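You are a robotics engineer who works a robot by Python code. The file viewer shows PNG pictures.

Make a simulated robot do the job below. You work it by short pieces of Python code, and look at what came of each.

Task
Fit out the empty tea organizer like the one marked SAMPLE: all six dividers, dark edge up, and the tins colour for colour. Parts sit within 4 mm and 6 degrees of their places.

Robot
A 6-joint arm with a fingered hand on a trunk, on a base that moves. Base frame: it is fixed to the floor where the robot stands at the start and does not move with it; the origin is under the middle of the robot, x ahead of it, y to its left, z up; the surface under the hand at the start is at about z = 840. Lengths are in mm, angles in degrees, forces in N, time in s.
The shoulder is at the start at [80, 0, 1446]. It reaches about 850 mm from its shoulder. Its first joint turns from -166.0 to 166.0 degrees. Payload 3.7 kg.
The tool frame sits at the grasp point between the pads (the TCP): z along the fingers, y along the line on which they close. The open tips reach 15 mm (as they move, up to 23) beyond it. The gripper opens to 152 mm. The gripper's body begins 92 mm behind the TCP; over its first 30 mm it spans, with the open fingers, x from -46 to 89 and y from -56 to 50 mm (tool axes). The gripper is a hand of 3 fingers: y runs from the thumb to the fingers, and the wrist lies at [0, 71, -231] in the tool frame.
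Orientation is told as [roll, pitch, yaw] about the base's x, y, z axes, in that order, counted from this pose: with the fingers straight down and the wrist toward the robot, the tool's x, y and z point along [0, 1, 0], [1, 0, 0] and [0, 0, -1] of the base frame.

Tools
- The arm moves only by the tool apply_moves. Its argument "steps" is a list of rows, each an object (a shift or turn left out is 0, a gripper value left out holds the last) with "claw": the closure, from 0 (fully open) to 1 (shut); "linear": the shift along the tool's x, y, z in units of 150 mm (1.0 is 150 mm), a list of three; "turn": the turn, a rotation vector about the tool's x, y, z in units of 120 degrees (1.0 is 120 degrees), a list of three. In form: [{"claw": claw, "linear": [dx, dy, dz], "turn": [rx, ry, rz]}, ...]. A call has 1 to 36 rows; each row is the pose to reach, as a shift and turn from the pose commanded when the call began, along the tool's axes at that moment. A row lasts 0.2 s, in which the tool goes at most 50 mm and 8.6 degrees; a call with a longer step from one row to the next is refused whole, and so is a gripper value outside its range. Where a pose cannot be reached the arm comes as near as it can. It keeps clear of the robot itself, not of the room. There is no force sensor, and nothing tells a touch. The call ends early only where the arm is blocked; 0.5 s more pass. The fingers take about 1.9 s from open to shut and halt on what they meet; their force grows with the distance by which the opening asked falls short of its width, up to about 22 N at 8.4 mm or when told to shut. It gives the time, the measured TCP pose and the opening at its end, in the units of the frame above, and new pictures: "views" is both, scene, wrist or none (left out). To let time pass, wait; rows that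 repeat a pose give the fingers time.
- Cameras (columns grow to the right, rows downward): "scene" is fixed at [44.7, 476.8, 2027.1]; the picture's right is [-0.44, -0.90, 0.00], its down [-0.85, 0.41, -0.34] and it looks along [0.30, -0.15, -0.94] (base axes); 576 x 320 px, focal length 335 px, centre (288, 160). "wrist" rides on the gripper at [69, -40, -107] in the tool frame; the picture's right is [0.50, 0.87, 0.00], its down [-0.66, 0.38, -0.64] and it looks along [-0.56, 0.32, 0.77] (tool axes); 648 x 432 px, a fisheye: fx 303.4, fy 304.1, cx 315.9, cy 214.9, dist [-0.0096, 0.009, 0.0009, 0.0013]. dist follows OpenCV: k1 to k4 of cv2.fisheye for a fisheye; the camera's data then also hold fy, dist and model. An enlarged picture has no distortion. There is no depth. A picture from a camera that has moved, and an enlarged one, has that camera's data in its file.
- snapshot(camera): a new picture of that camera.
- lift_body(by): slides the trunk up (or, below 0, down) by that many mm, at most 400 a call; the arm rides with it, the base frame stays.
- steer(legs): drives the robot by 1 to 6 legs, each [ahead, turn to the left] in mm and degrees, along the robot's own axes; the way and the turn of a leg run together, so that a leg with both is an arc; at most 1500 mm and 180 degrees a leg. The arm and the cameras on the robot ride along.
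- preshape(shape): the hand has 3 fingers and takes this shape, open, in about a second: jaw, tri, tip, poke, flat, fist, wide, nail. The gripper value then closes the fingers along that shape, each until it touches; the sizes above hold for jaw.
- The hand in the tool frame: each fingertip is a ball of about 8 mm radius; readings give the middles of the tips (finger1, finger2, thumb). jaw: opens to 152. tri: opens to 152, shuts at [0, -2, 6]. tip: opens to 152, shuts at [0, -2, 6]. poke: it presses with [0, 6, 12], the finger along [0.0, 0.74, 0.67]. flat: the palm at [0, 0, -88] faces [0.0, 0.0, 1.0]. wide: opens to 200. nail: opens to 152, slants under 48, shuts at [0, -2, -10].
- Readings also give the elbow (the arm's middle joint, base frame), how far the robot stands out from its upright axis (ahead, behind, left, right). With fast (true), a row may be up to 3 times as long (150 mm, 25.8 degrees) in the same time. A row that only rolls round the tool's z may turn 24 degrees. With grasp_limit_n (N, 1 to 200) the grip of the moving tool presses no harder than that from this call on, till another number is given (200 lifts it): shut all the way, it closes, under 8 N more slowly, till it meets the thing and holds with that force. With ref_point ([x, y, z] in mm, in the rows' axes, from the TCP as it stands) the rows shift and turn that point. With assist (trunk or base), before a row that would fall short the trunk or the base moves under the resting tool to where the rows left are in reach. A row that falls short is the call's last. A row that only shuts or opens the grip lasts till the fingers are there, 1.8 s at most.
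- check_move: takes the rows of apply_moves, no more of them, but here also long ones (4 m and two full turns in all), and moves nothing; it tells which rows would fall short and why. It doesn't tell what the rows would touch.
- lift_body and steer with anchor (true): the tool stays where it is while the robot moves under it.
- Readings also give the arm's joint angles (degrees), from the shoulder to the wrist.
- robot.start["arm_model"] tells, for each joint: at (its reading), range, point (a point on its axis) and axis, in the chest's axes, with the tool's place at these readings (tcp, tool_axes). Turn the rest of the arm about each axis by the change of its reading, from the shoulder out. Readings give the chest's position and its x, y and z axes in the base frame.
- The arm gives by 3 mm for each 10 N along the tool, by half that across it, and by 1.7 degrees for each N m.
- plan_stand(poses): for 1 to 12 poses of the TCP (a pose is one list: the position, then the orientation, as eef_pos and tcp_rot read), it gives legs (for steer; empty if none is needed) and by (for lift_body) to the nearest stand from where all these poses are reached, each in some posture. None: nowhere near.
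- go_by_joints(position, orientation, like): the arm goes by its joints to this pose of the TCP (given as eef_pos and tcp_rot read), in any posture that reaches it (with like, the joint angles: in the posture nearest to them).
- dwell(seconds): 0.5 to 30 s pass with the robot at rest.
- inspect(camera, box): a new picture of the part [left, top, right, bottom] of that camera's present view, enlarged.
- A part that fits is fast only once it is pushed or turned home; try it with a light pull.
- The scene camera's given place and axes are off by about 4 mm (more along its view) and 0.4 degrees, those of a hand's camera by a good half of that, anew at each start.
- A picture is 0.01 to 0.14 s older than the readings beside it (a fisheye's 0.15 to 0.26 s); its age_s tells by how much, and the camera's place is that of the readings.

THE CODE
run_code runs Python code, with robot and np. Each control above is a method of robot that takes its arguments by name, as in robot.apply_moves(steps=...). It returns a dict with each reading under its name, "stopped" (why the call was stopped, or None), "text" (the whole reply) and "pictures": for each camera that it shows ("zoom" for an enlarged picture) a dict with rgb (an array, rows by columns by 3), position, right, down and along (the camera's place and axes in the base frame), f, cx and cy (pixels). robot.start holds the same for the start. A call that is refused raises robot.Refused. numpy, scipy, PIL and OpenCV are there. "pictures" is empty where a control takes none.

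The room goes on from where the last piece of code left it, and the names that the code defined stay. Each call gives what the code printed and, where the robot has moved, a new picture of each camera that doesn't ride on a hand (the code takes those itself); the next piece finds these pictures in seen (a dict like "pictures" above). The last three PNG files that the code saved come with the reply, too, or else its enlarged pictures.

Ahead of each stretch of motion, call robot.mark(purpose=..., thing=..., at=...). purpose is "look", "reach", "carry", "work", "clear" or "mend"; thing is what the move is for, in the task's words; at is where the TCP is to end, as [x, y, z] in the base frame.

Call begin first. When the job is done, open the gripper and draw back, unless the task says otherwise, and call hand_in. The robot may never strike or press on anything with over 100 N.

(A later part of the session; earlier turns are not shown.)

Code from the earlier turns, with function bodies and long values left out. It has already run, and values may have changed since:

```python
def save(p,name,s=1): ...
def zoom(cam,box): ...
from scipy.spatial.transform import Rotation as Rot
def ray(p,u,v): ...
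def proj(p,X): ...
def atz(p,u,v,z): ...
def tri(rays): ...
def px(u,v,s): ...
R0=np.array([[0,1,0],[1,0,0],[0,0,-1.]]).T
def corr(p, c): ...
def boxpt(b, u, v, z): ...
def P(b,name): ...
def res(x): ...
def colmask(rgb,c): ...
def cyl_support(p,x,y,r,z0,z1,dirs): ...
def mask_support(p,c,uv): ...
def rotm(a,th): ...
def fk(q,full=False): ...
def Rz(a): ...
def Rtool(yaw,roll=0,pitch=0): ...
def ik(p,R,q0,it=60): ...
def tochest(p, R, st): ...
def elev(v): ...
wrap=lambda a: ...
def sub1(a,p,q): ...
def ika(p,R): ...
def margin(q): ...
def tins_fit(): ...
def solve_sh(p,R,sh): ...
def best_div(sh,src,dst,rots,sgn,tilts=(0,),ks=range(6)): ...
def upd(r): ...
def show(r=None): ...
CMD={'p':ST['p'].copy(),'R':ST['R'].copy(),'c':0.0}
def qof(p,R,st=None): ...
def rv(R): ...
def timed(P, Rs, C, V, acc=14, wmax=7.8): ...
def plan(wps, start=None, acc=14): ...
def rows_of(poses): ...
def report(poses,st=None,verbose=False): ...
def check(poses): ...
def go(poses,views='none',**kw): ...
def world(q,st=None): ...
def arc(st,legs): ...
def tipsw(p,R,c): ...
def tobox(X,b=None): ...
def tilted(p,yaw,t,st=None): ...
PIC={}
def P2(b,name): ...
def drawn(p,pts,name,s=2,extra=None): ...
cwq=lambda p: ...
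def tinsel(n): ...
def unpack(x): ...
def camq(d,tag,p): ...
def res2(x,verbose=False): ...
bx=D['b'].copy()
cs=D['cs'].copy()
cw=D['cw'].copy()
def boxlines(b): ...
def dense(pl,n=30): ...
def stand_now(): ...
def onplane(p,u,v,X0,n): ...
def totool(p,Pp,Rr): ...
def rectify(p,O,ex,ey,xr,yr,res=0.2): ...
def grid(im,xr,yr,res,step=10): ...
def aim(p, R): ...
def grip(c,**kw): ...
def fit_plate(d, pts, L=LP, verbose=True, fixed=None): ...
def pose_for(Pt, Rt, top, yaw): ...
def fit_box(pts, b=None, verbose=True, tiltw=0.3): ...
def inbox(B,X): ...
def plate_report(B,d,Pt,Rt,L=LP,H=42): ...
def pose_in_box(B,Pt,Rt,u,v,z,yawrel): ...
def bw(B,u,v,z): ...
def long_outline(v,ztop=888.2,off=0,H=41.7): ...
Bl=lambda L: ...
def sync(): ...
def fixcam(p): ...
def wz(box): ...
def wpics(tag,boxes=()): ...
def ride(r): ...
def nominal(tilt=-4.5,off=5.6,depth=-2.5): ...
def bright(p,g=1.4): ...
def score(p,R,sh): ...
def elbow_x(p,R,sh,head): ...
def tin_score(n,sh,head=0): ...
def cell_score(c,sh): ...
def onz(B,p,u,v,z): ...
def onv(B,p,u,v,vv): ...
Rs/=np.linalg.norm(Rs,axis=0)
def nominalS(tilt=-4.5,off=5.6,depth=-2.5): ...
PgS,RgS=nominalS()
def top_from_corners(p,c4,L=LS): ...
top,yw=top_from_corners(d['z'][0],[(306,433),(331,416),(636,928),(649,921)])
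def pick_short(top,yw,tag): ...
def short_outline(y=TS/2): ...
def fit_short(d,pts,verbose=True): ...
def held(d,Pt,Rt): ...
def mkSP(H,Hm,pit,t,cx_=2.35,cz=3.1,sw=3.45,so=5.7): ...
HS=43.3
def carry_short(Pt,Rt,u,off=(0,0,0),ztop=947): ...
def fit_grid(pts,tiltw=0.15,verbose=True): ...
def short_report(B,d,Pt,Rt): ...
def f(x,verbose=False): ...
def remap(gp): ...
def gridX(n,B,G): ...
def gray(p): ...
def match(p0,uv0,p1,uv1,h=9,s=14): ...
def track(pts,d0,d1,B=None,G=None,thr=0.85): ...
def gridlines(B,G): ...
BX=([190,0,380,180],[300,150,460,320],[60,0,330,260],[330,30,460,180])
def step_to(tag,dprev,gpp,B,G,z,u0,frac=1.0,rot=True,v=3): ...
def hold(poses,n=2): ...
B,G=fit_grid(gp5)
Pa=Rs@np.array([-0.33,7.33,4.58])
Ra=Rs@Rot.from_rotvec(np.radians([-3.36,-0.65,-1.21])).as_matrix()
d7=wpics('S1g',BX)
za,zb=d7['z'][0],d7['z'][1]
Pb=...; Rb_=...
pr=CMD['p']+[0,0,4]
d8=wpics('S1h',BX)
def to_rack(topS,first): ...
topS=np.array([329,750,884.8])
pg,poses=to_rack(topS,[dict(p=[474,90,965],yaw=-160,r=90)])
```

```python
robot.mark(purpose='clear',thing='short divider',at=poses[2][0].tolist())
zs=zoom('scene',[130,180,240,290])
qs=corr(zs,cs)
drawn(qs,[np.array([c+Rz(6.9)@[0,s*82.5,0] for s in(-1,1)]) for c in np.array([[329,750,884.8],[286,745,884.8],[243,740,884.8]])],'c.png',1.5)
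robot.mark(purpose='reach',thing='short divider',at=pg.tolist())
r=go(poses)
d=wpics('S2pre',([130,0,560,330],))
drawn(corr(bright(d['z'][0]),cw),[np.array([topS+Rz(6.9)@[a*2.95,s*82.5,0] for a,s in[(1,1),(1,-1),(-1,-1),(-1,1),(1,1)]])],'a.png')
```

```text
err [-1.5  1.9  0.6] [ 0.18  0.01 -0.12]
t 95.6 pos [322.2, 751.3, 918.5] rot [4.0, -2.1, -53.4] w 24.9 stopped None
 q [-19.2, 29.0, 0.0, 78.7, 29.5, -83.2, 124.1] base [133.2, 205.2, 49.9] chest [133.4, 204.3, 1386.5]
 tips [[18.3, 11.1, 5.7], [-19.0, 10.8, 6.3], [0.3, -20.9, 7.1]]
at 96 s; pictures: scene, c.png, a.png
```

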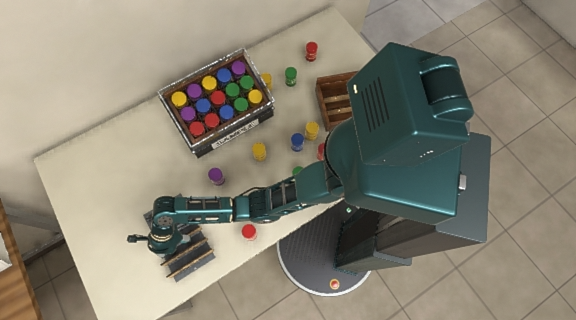

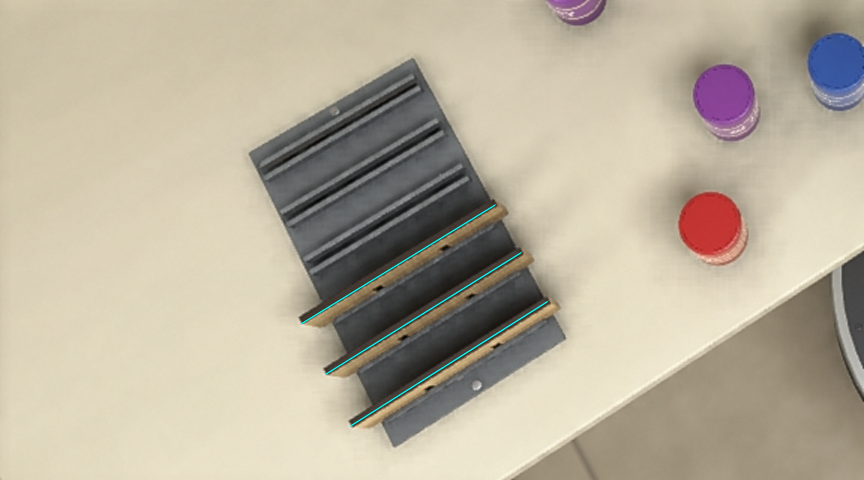

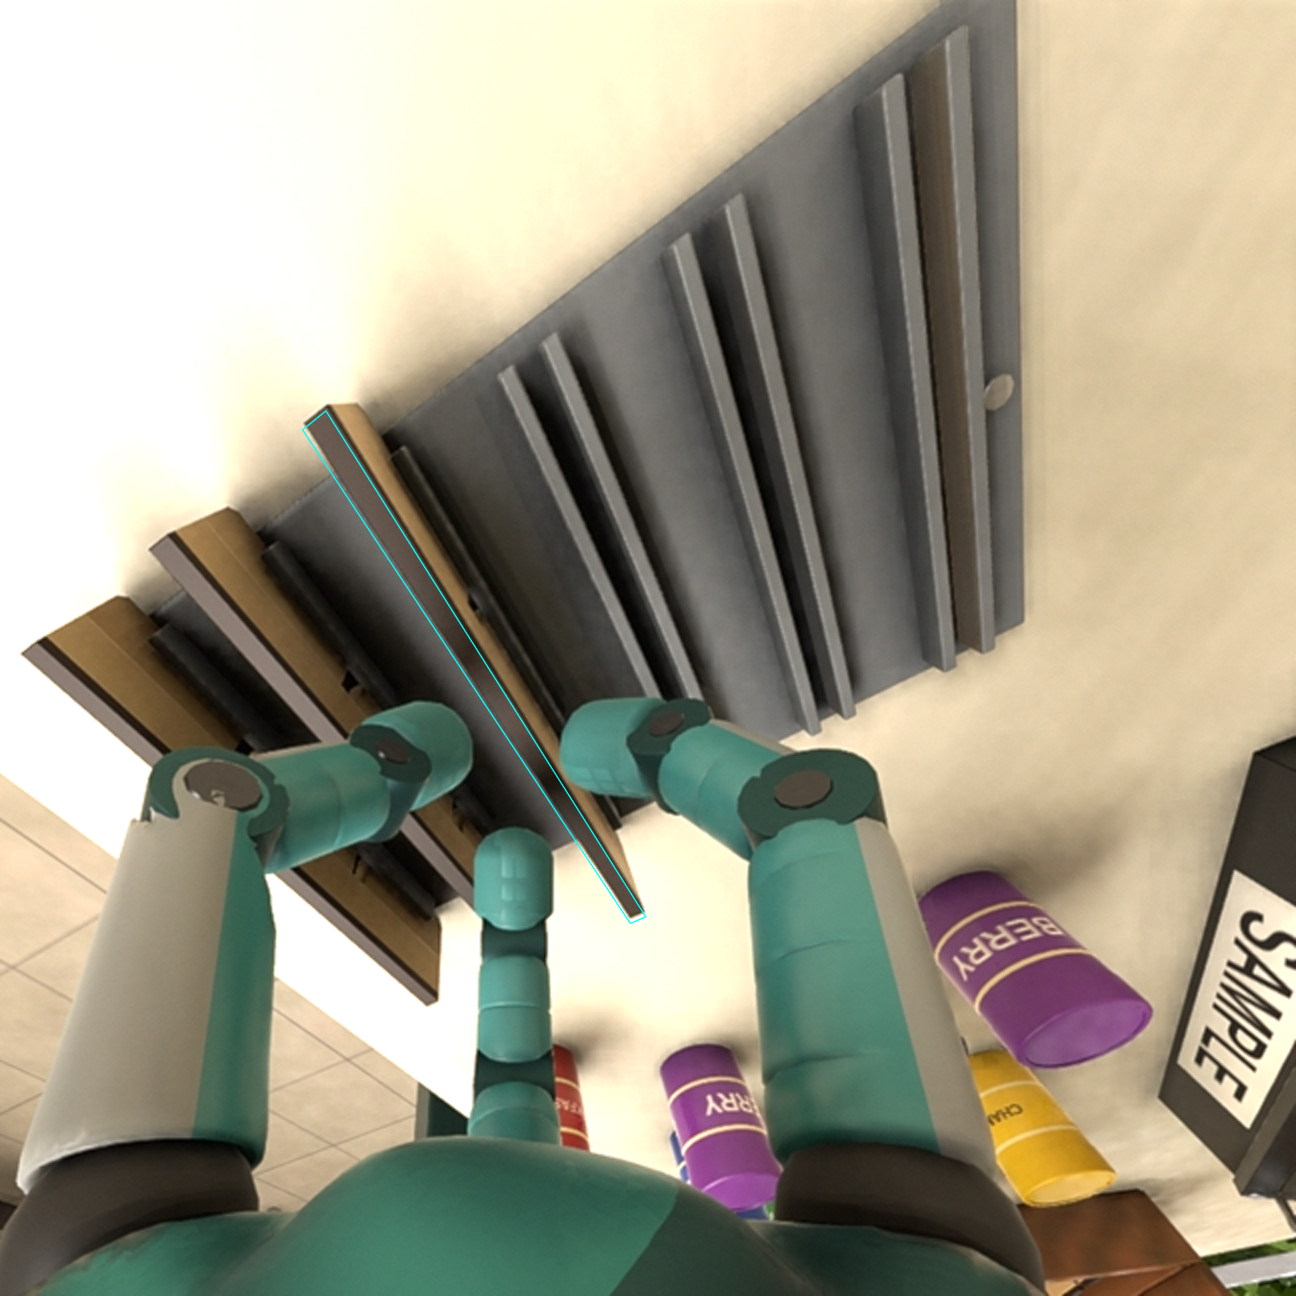

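```python
top,yw=top_from_corners(d['z'][0],[(305,424),(328,406),(631,918),(645,911)])
print(PgS, top,yw)
print(Rot.from_matrix(Rs.T@RgS).as_rotvec(degrees=True), PgS@Rs)
```

```text
mid [329.54 749.97 881.96] yaw 6.95 t 5.8 5.6
[ 4.85  2.8  -2.5 ] [329.54 749.97 881.96] 6.951613795982433
[-4.5  0.   0. ] [-0.   5.6  2.5]
at 96 s; pictures: none, as the robot has not moved
```

```python
def top_at(p,c4,z=884.3):
    q=corr(p,cw); X=np.array([atz(q,*px(u,v,2),z) for u,v in c4]); l,r_=X[:2].mean(0),X[2:].mean(0)
    yaw=np.degrees(np.arctan2(-(l-r_)[0],(l-r_)[1])); print('mid',(l+r_)/2,'yaw',round(yaw,2),'len',np.linalg.norm(l-r_).round(1)); return (l+r_)/2,yaw
top,yw=top_at(d['z'][0],[(305,424),(328,406),(631,918),(645,911)])
top[2]=885.5
d=pick_short(top,yw,'S2')
save(bright(d['full']),'a.png',2)
```

```text
mid [329.82 751.16 884.3 ] yaw 6.95 len 163.6
rows 5 joint margins [145.  94.  70. 134.  33.  49.] max step 2.2
err [-0.2 -1.2 -1.5] [0.02 0.39 0.21]
t 98.0 pos [324.3, 749.3, 881.1] rot [3.6, -2.0, -52.9] w 1.1 stopped None
 q [-18.9, 28.4, 0.0, 71.6, 30.6, -77.1, 119.6] base [133.2, 205.2, 49.9] chest [133.3, 204.3, 1386.5]
 tips [[13.2, 7.1, 6.8], [-7.1, 4.1, 6.1], [0.0, -5.2, 6.3]]
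at 98 s; pictures: scene, a.png
```

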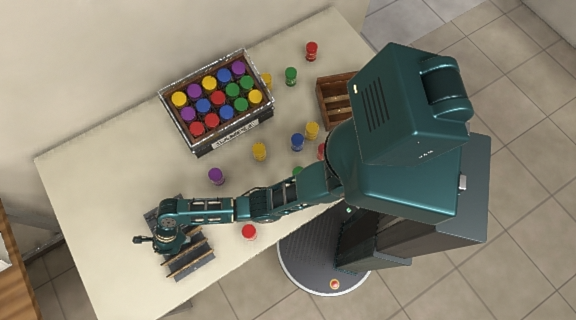

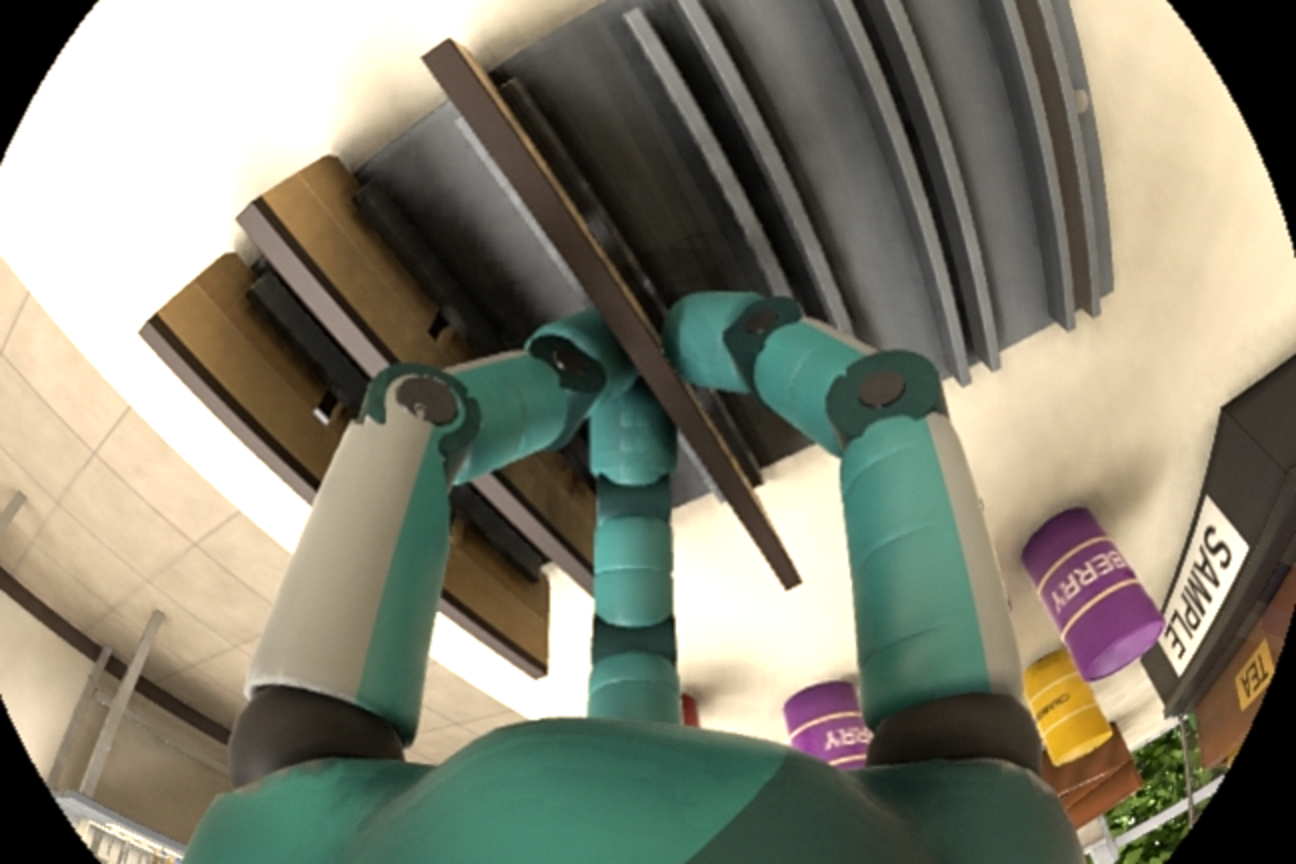

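```python
pT=boxpt(bx,-28.9,0,895)
robot.mark(purpose='carry',thing='short divider',at=pT.tolist())
p0=CMD['p'].copy()
poses=hold(plan([dict(p=p0+[0,0,18],v=10,r=5),dict(p=p0+[0,0,60],v=30,r=12),dict(p=[p0[0]+8,p0[1]-14,966],v=30)]),1)
r=go(poses)
d=wpics('S2up',BX[:2])
for i,nm in enumerate(['a.png','b.png']):
    drawn(corr(bright(d['z'][i],1.2),cw),held(d,Pa,Ra),nm)
```

```text
err [0.8 0.4 0.2] [0.18 0.01 0.13]
t 99.7 pos [333.3, 736.9, 966.2] rot [4.0, -2.1, -53.0] w 1.7 stopped None
 q [-17.2, 29.6, 0.0, 88.3, 30.4, -93.2, 127.3] base [133.3, 205.2, 49.9] chest [133.5, 204.2, 1386.5]
 tips [[11.7, 6.7, 6.1], [-5.5, 4.0, 5.6], [0.0, -5.2, 6.3]]
at 100 s; pictures: scene, a.png, b.png
```

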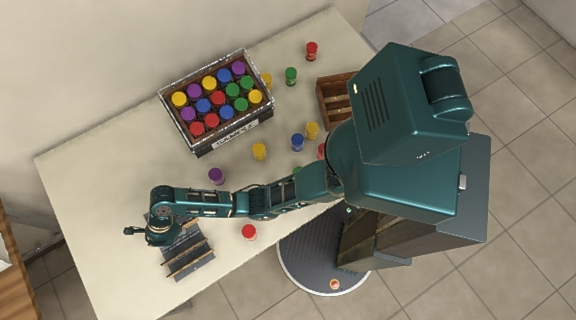

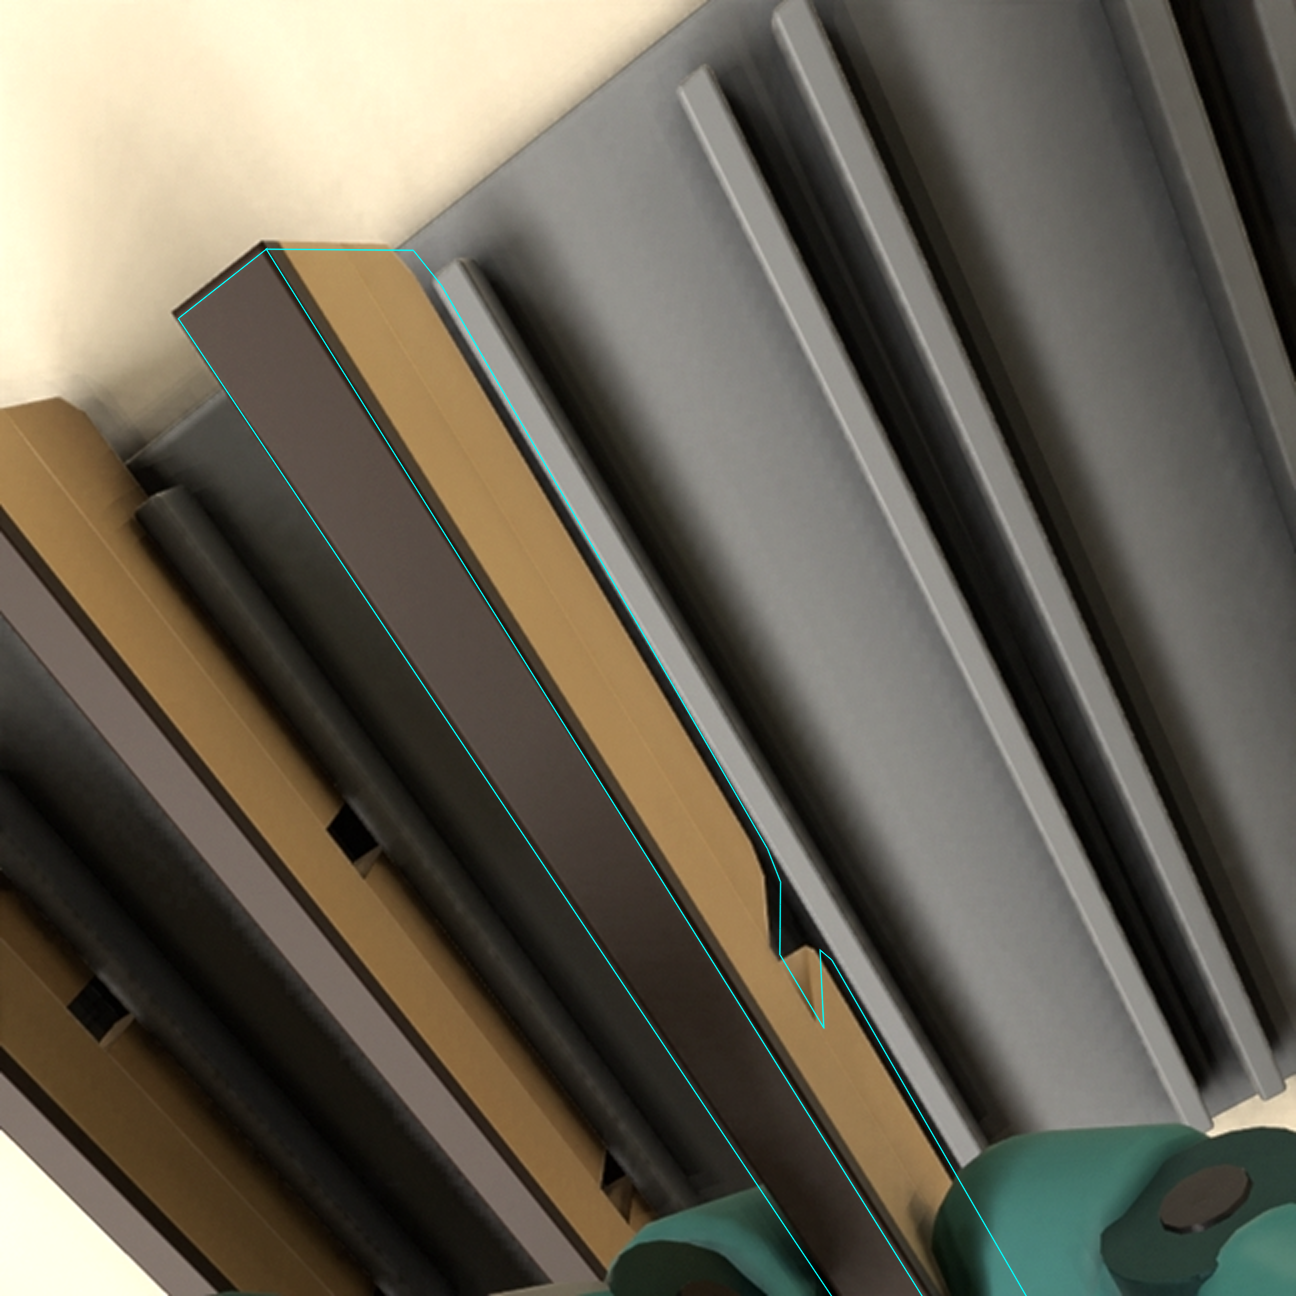

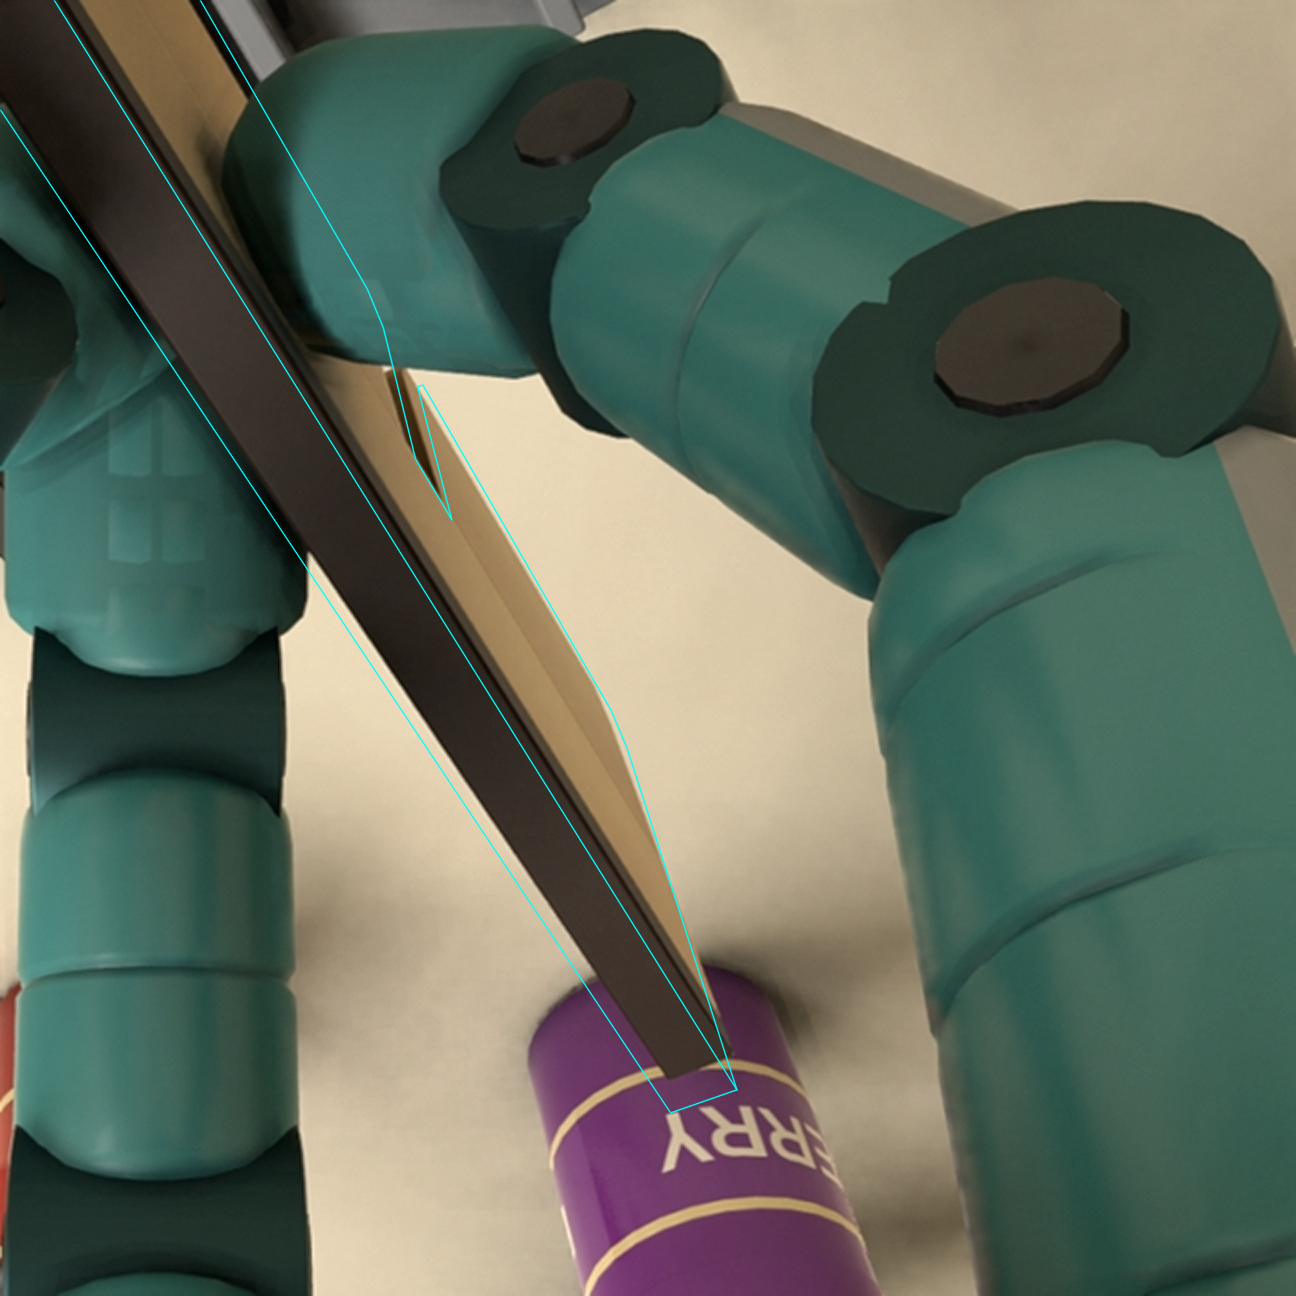

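```python
za,zb=d['z']
Pt,Rt=fit_short(d,[(za,'n-',172,313),(za,'n+',264,240),(za,'nce',387,244),(za,'ns_c',814,1019),(za,'ns_b2',817,952),(zb,'f-',668,1078),(zb,'f+',733,1054),(zb,'fcb',594,684),(zb,'fs_c',438,494)])
for i,nm in enumerate(['a.png','b.png']):
    drawn(corr(bright(d['z'][i],1.2),cw),held(d,Pt,Rt),nm)
def carry_short2(Pt,Rt,u,ztop=947):
    pT,RT=pose_in_box(B,Pt,Rt,u,0.1,ztop,-90)
    print(pT,Rot.from_matrix(RT@R0.T).as_euler('xyz',degrees=True))
    poses=hold(plan([dict(p=[464,480,970],R=Rtool(-97,2,-1),r=110),dict(p=[476,150,972],R=Rtool(-150,2,-1),r=90),dict(p=pT+[0,0,34],R=RT,r=20),dict(p=pT,R=RT,v=14)]))
    report(poses)
    for p,R,c in poses[-11:]:
        o=p+R@Pt; Rw=R@Rt; print(tobox([o+Rw@[82.5,0,-HS],o+Rw@[-82.5,0,-HS]]).round(0).tolist())
    check(poses+[(pT-[0,0,50],RT,1.0)]); return poses
poses=carry_short2(Pt,Rt,-28.9)
```

```text
plate in hand [-0.58  7.63  3.17] [-5.31  0.57 -1.02] res [ 0.5 -0.2 -0.6  0.7  0.4 -0.2  0.  -0.5 -2.1 -1.5 -0.   0.   0.1 -0.7 -0.4  0.7  1.4  1.6] sd [0.07 0.1  0.22 0.2  0.16 0.06]
[526.54 -94.89 942.68] [   4.05   -2.86 -163.49]
rows 25 joint margins [ 62.  65.  12. 128.   7.  31.] max step 9.3
[[176.0, -187.0, 932.0], [223.0, -28.0, 933.0]]
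[[140.0, -171.0, 932.0], [175.0, -10.0, 934.0]]
[[104.0, -153.0, 933.0], [130.0, 10.0, 935.0]]
[[66.0, -134.0, 934.0], [86.0, 30.0, 935.0]]
[[29.0, -115.0, 935.0], [42.0, 50.0, 936.0]]
[[-6.0, -96.0, 936.0], [-0.0, 69.0, 937.0]]
[[-29.0, -84.0, 929.0], [-28.0, 81.0, 930.0]]
[[-32.0, -83.0, 912.0], [-31.0, 82.0, 913.0]]
[[-32.0, -83.0, 903.0], [-31.0, 82.0, 903.0]]
[[-32.0, -83.0, 903.0], [-31.0, 82.0, 903.0]]
[[-32.0, -83.0, 903.0], [-31.0, 82.0, 903.0]]
every row is in reach
fingertips at the last pose, as now bent (base frame): [[523.0, -109.0, 888.0], [520.0, -91.0, 888.0], [532.0, -94.0, 887.0]]
at 100 s; pictures: scene, a.png, b.png
```

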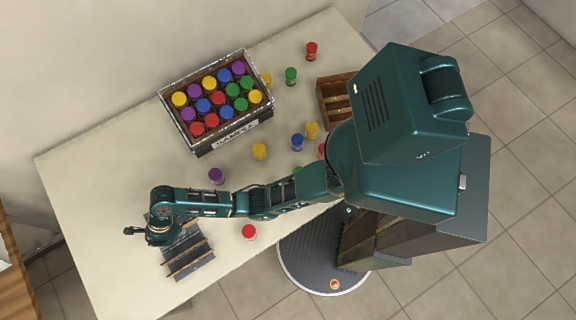

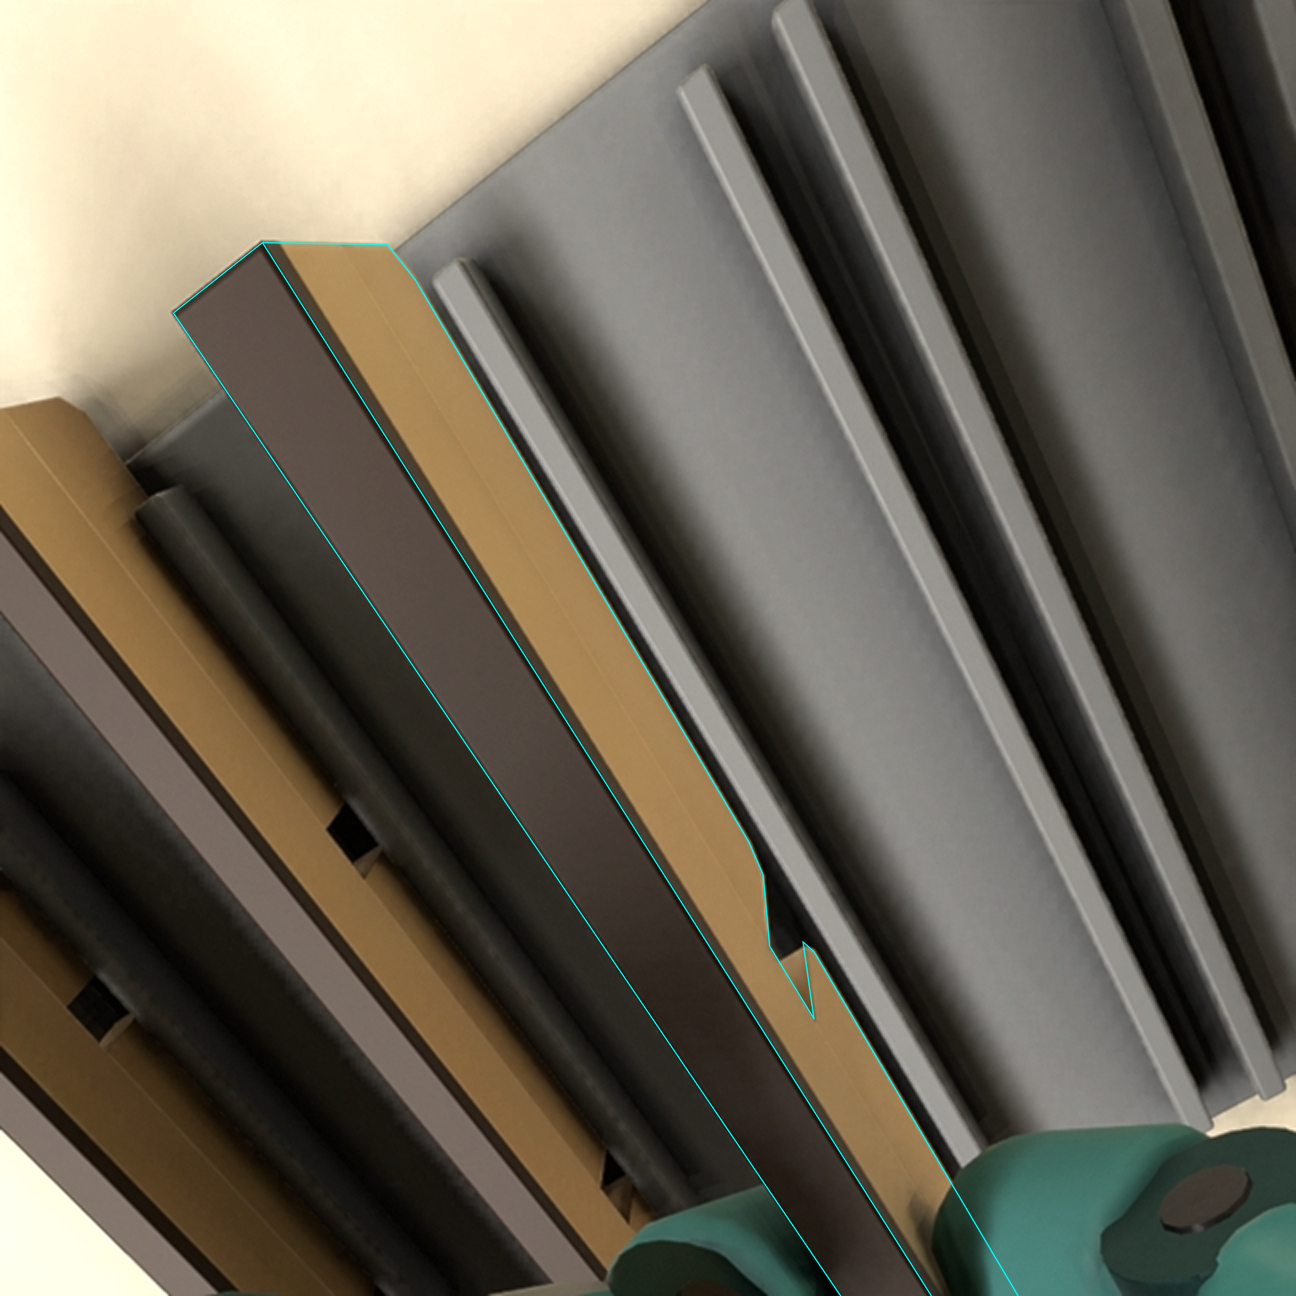

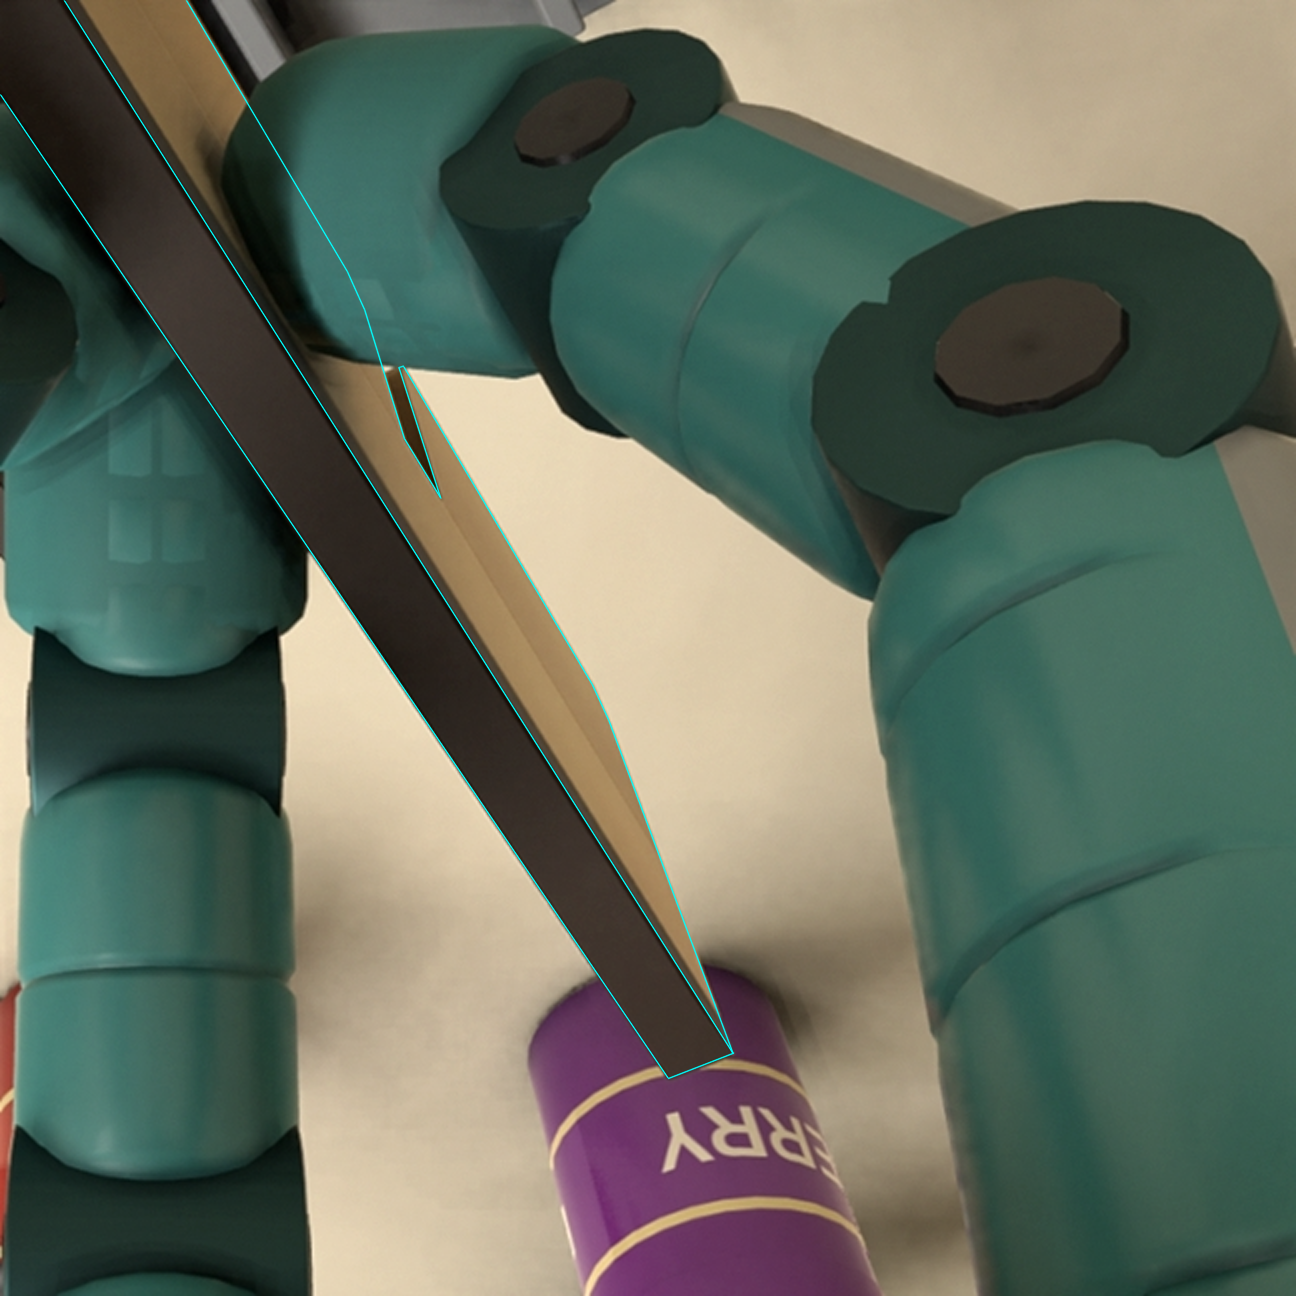

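```python
r=go(poses)
d1=wpics('S2over',BX)
short_report(B,d1,Pt,Rt)
for i,nm in enumerate(['a.png','b.png','c.png']):
    drawn(corr(bright(d1['z'][i]),cw),held(d1,Pt,Rt)+gridlines(B,G),nm)
```

```text
err [-1.  -0.3  0.5] [ 0.1   0.18 -0.02]
t 104.8 pos [525.5, -95.2, 943.2] rot [3.9, -3.0, -163.5] w 2.0 stopped None
 q [102.3, 30.2, 0.0, 82.1, 32.9, -93.1, 117.1] base [133.3, 205.2, 49.9] chest [133.8, 202.6, 1387.2]
 tips [[11.7, 6.7, 6.1], [-5.5, 3.0, 5.7], [0.0, -5.2, 6.3]]
top back u,v,z [-28.9  82.6 947. ]
top front u,v,z [-28.9 -82.4 947. ]
bot back u,v,z [-28.9  82.6 903.7]
bot front u,v,z [-28.9 -82.4 903.7]
at 105 s; pictures: scene, a.png, b.png, c.png
```

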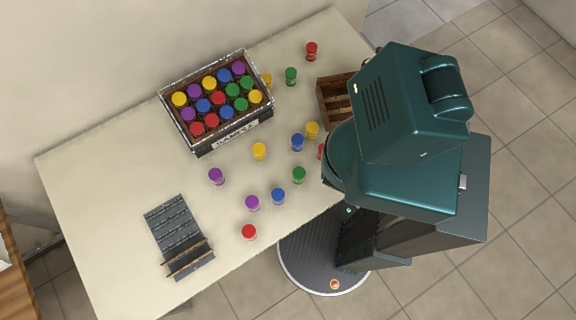

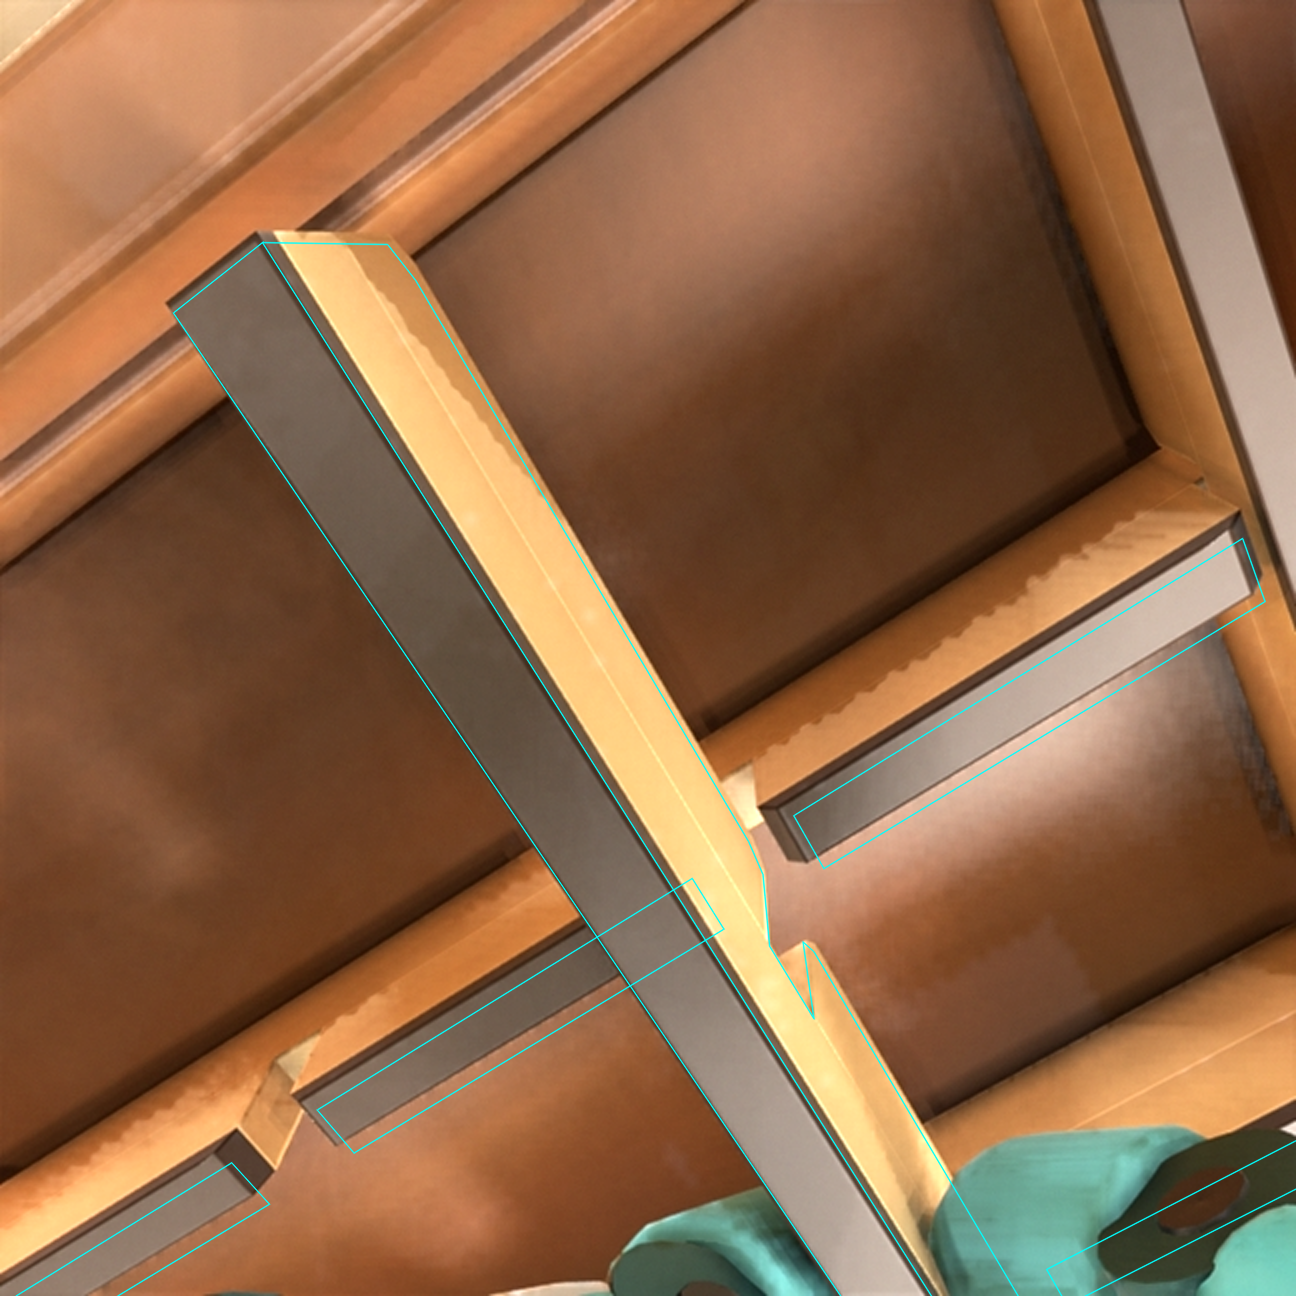

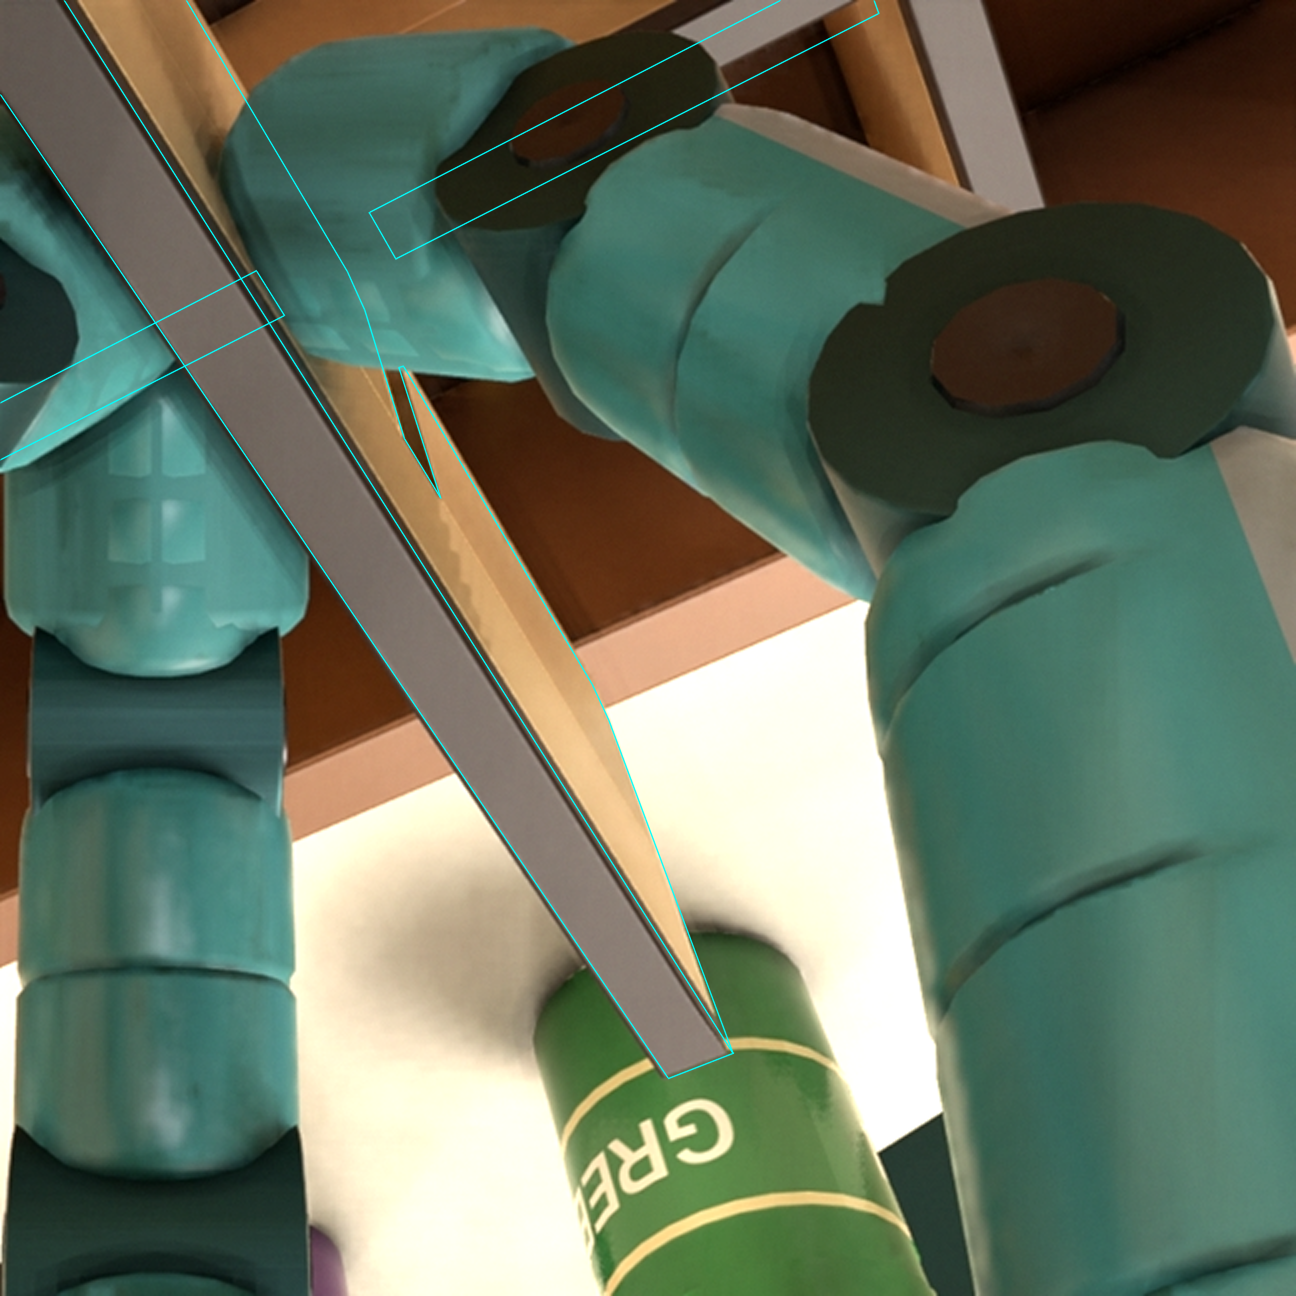

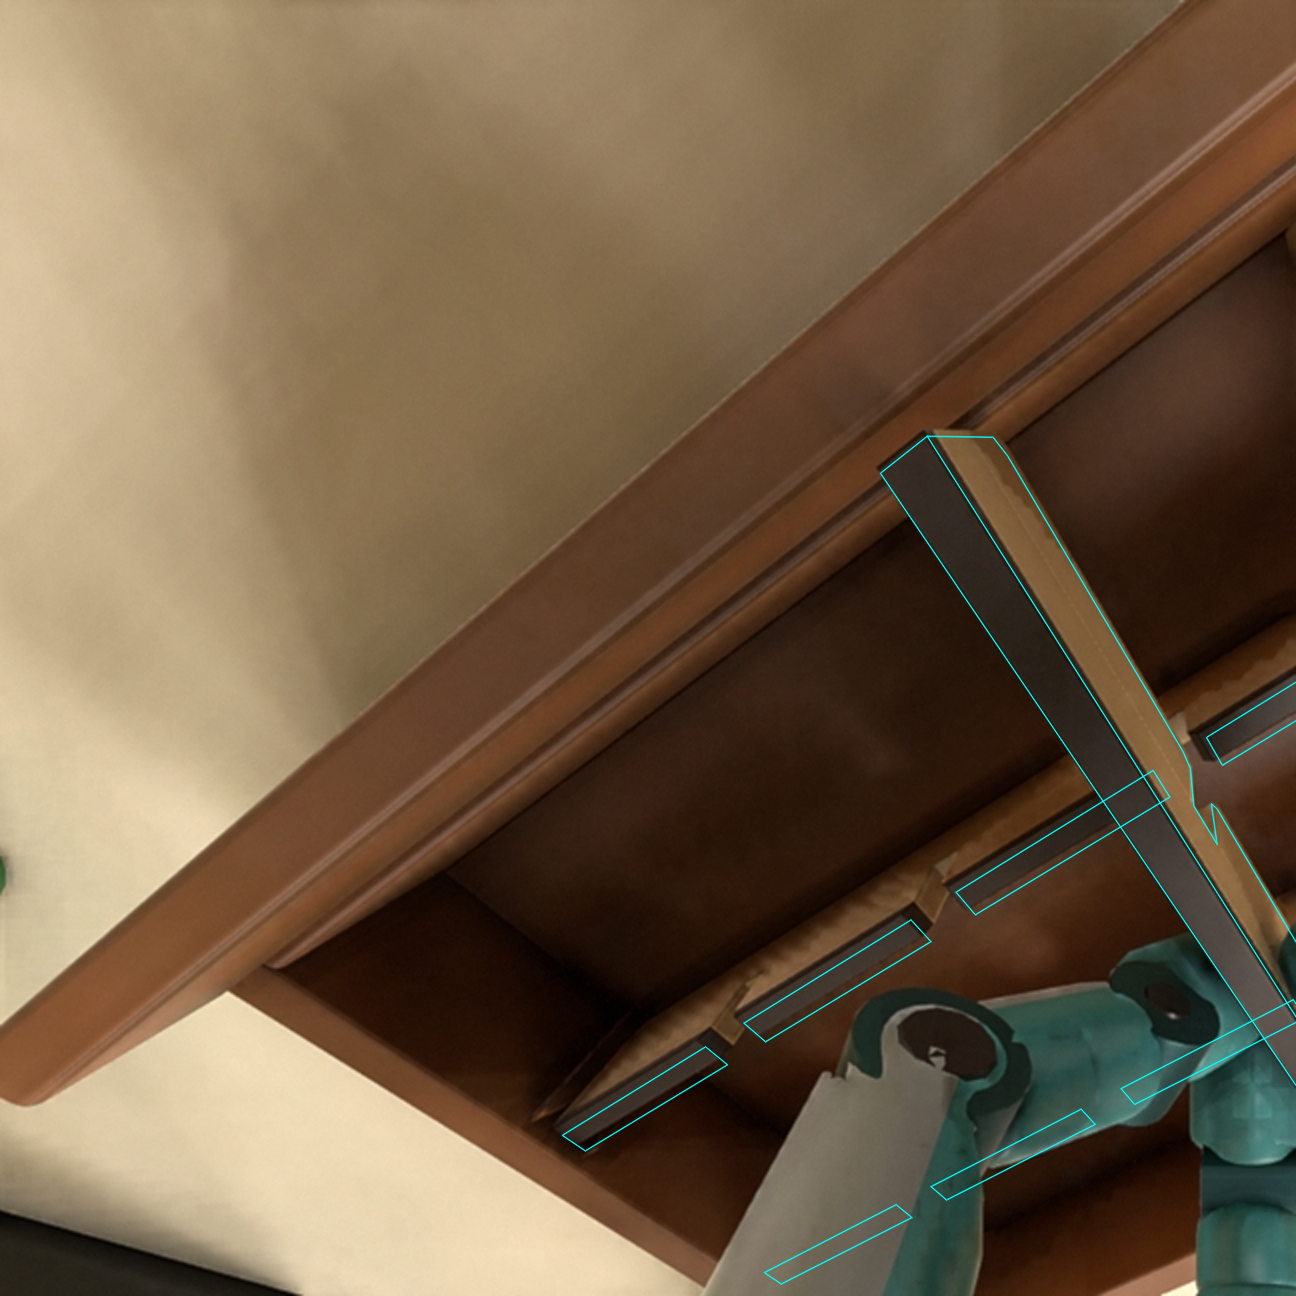

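```python
z4=wz([335,45,405,115]); save(bright(z4,1.5),'a.png',2)
z5=wz([300,0,500,200]); 
za,zb,zc,zd=d1['z']
Pt,Rt=fit_short(d1,[(za,'n-',166,303),(za,'n+',260,230),(za,'nce',385,233),(za,'ns_c',814,1017),(za,'ns_b2',816,948),(zb,'f-',665,1076),(zb,'f+',730,1052),(zb,'fcb',593,682),(zb,'fs_c',437,493)])
gp=[(za,('B',-80.95,.97),1230,532),(za,('B',-80.95,-.97),1252,593),(za,('B',-34.65,.97),779,810),(za,('B',-34.65,-.97),809,860),(za,('B',23.15,.97),302,1101),(za,('B',23.15,-.97),339,1143),(za,('B',34.65,.97),217,1153),(za,('B',34.65,-.97),255,1193),
(zc,('B',80.95,.97),735,1017),(zc,('B',92.45,.97),697,1041),(zc,('B',92.45,-.97),718,1058)]
B1,G1=fit_grid(gp)
short_report(B1,d1,Pt,Rt)
drawn(corr(bright(z5),cw),held(d1,Pt,Rt)+gridlines(B1,G1),'b.png')
```

```text
plate in hand [-0.91  7.71  3.53] [-5.11  0.8  -1.16] res [ 0.9 -0.  -0.8  0.7  0.3 -0.3 -0.2 -1.1 -1.7 -1.7  0.   0.3  0.2 -0.3 -0.7  0.2  1.4  1.1] sd [0.07 0.11 0.22 0.21 0.17 0.06]
grid offset [ 0.02 -1.99 -0.73  0.05 -0.02  0.1 ] back du,dv [-0.  0.] front [0. 0.] dz 0.0 
 res [-0.1 -0.4  0.2  1.   0.1 -1.3  0.3  0.4 -0.1 -0.4 -0.2  0.3 -0.4 -0.2 -0.5  0.7  0.4 -0.1  0.2 -0.5  0.8  0.3  0.3 -0.1 -0.   0.   0.   0.   0. ]
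top back u,v,z [-29.59  81.87 948.16]
top front u,v,z [-29.85 -83.13 947.05]
bot back u,v,z [-29.5   82.16 904.86]
bot front u,v,z [-29.75 -82.84 903.75]
at 105 s; pictures: a.png, b.png
```

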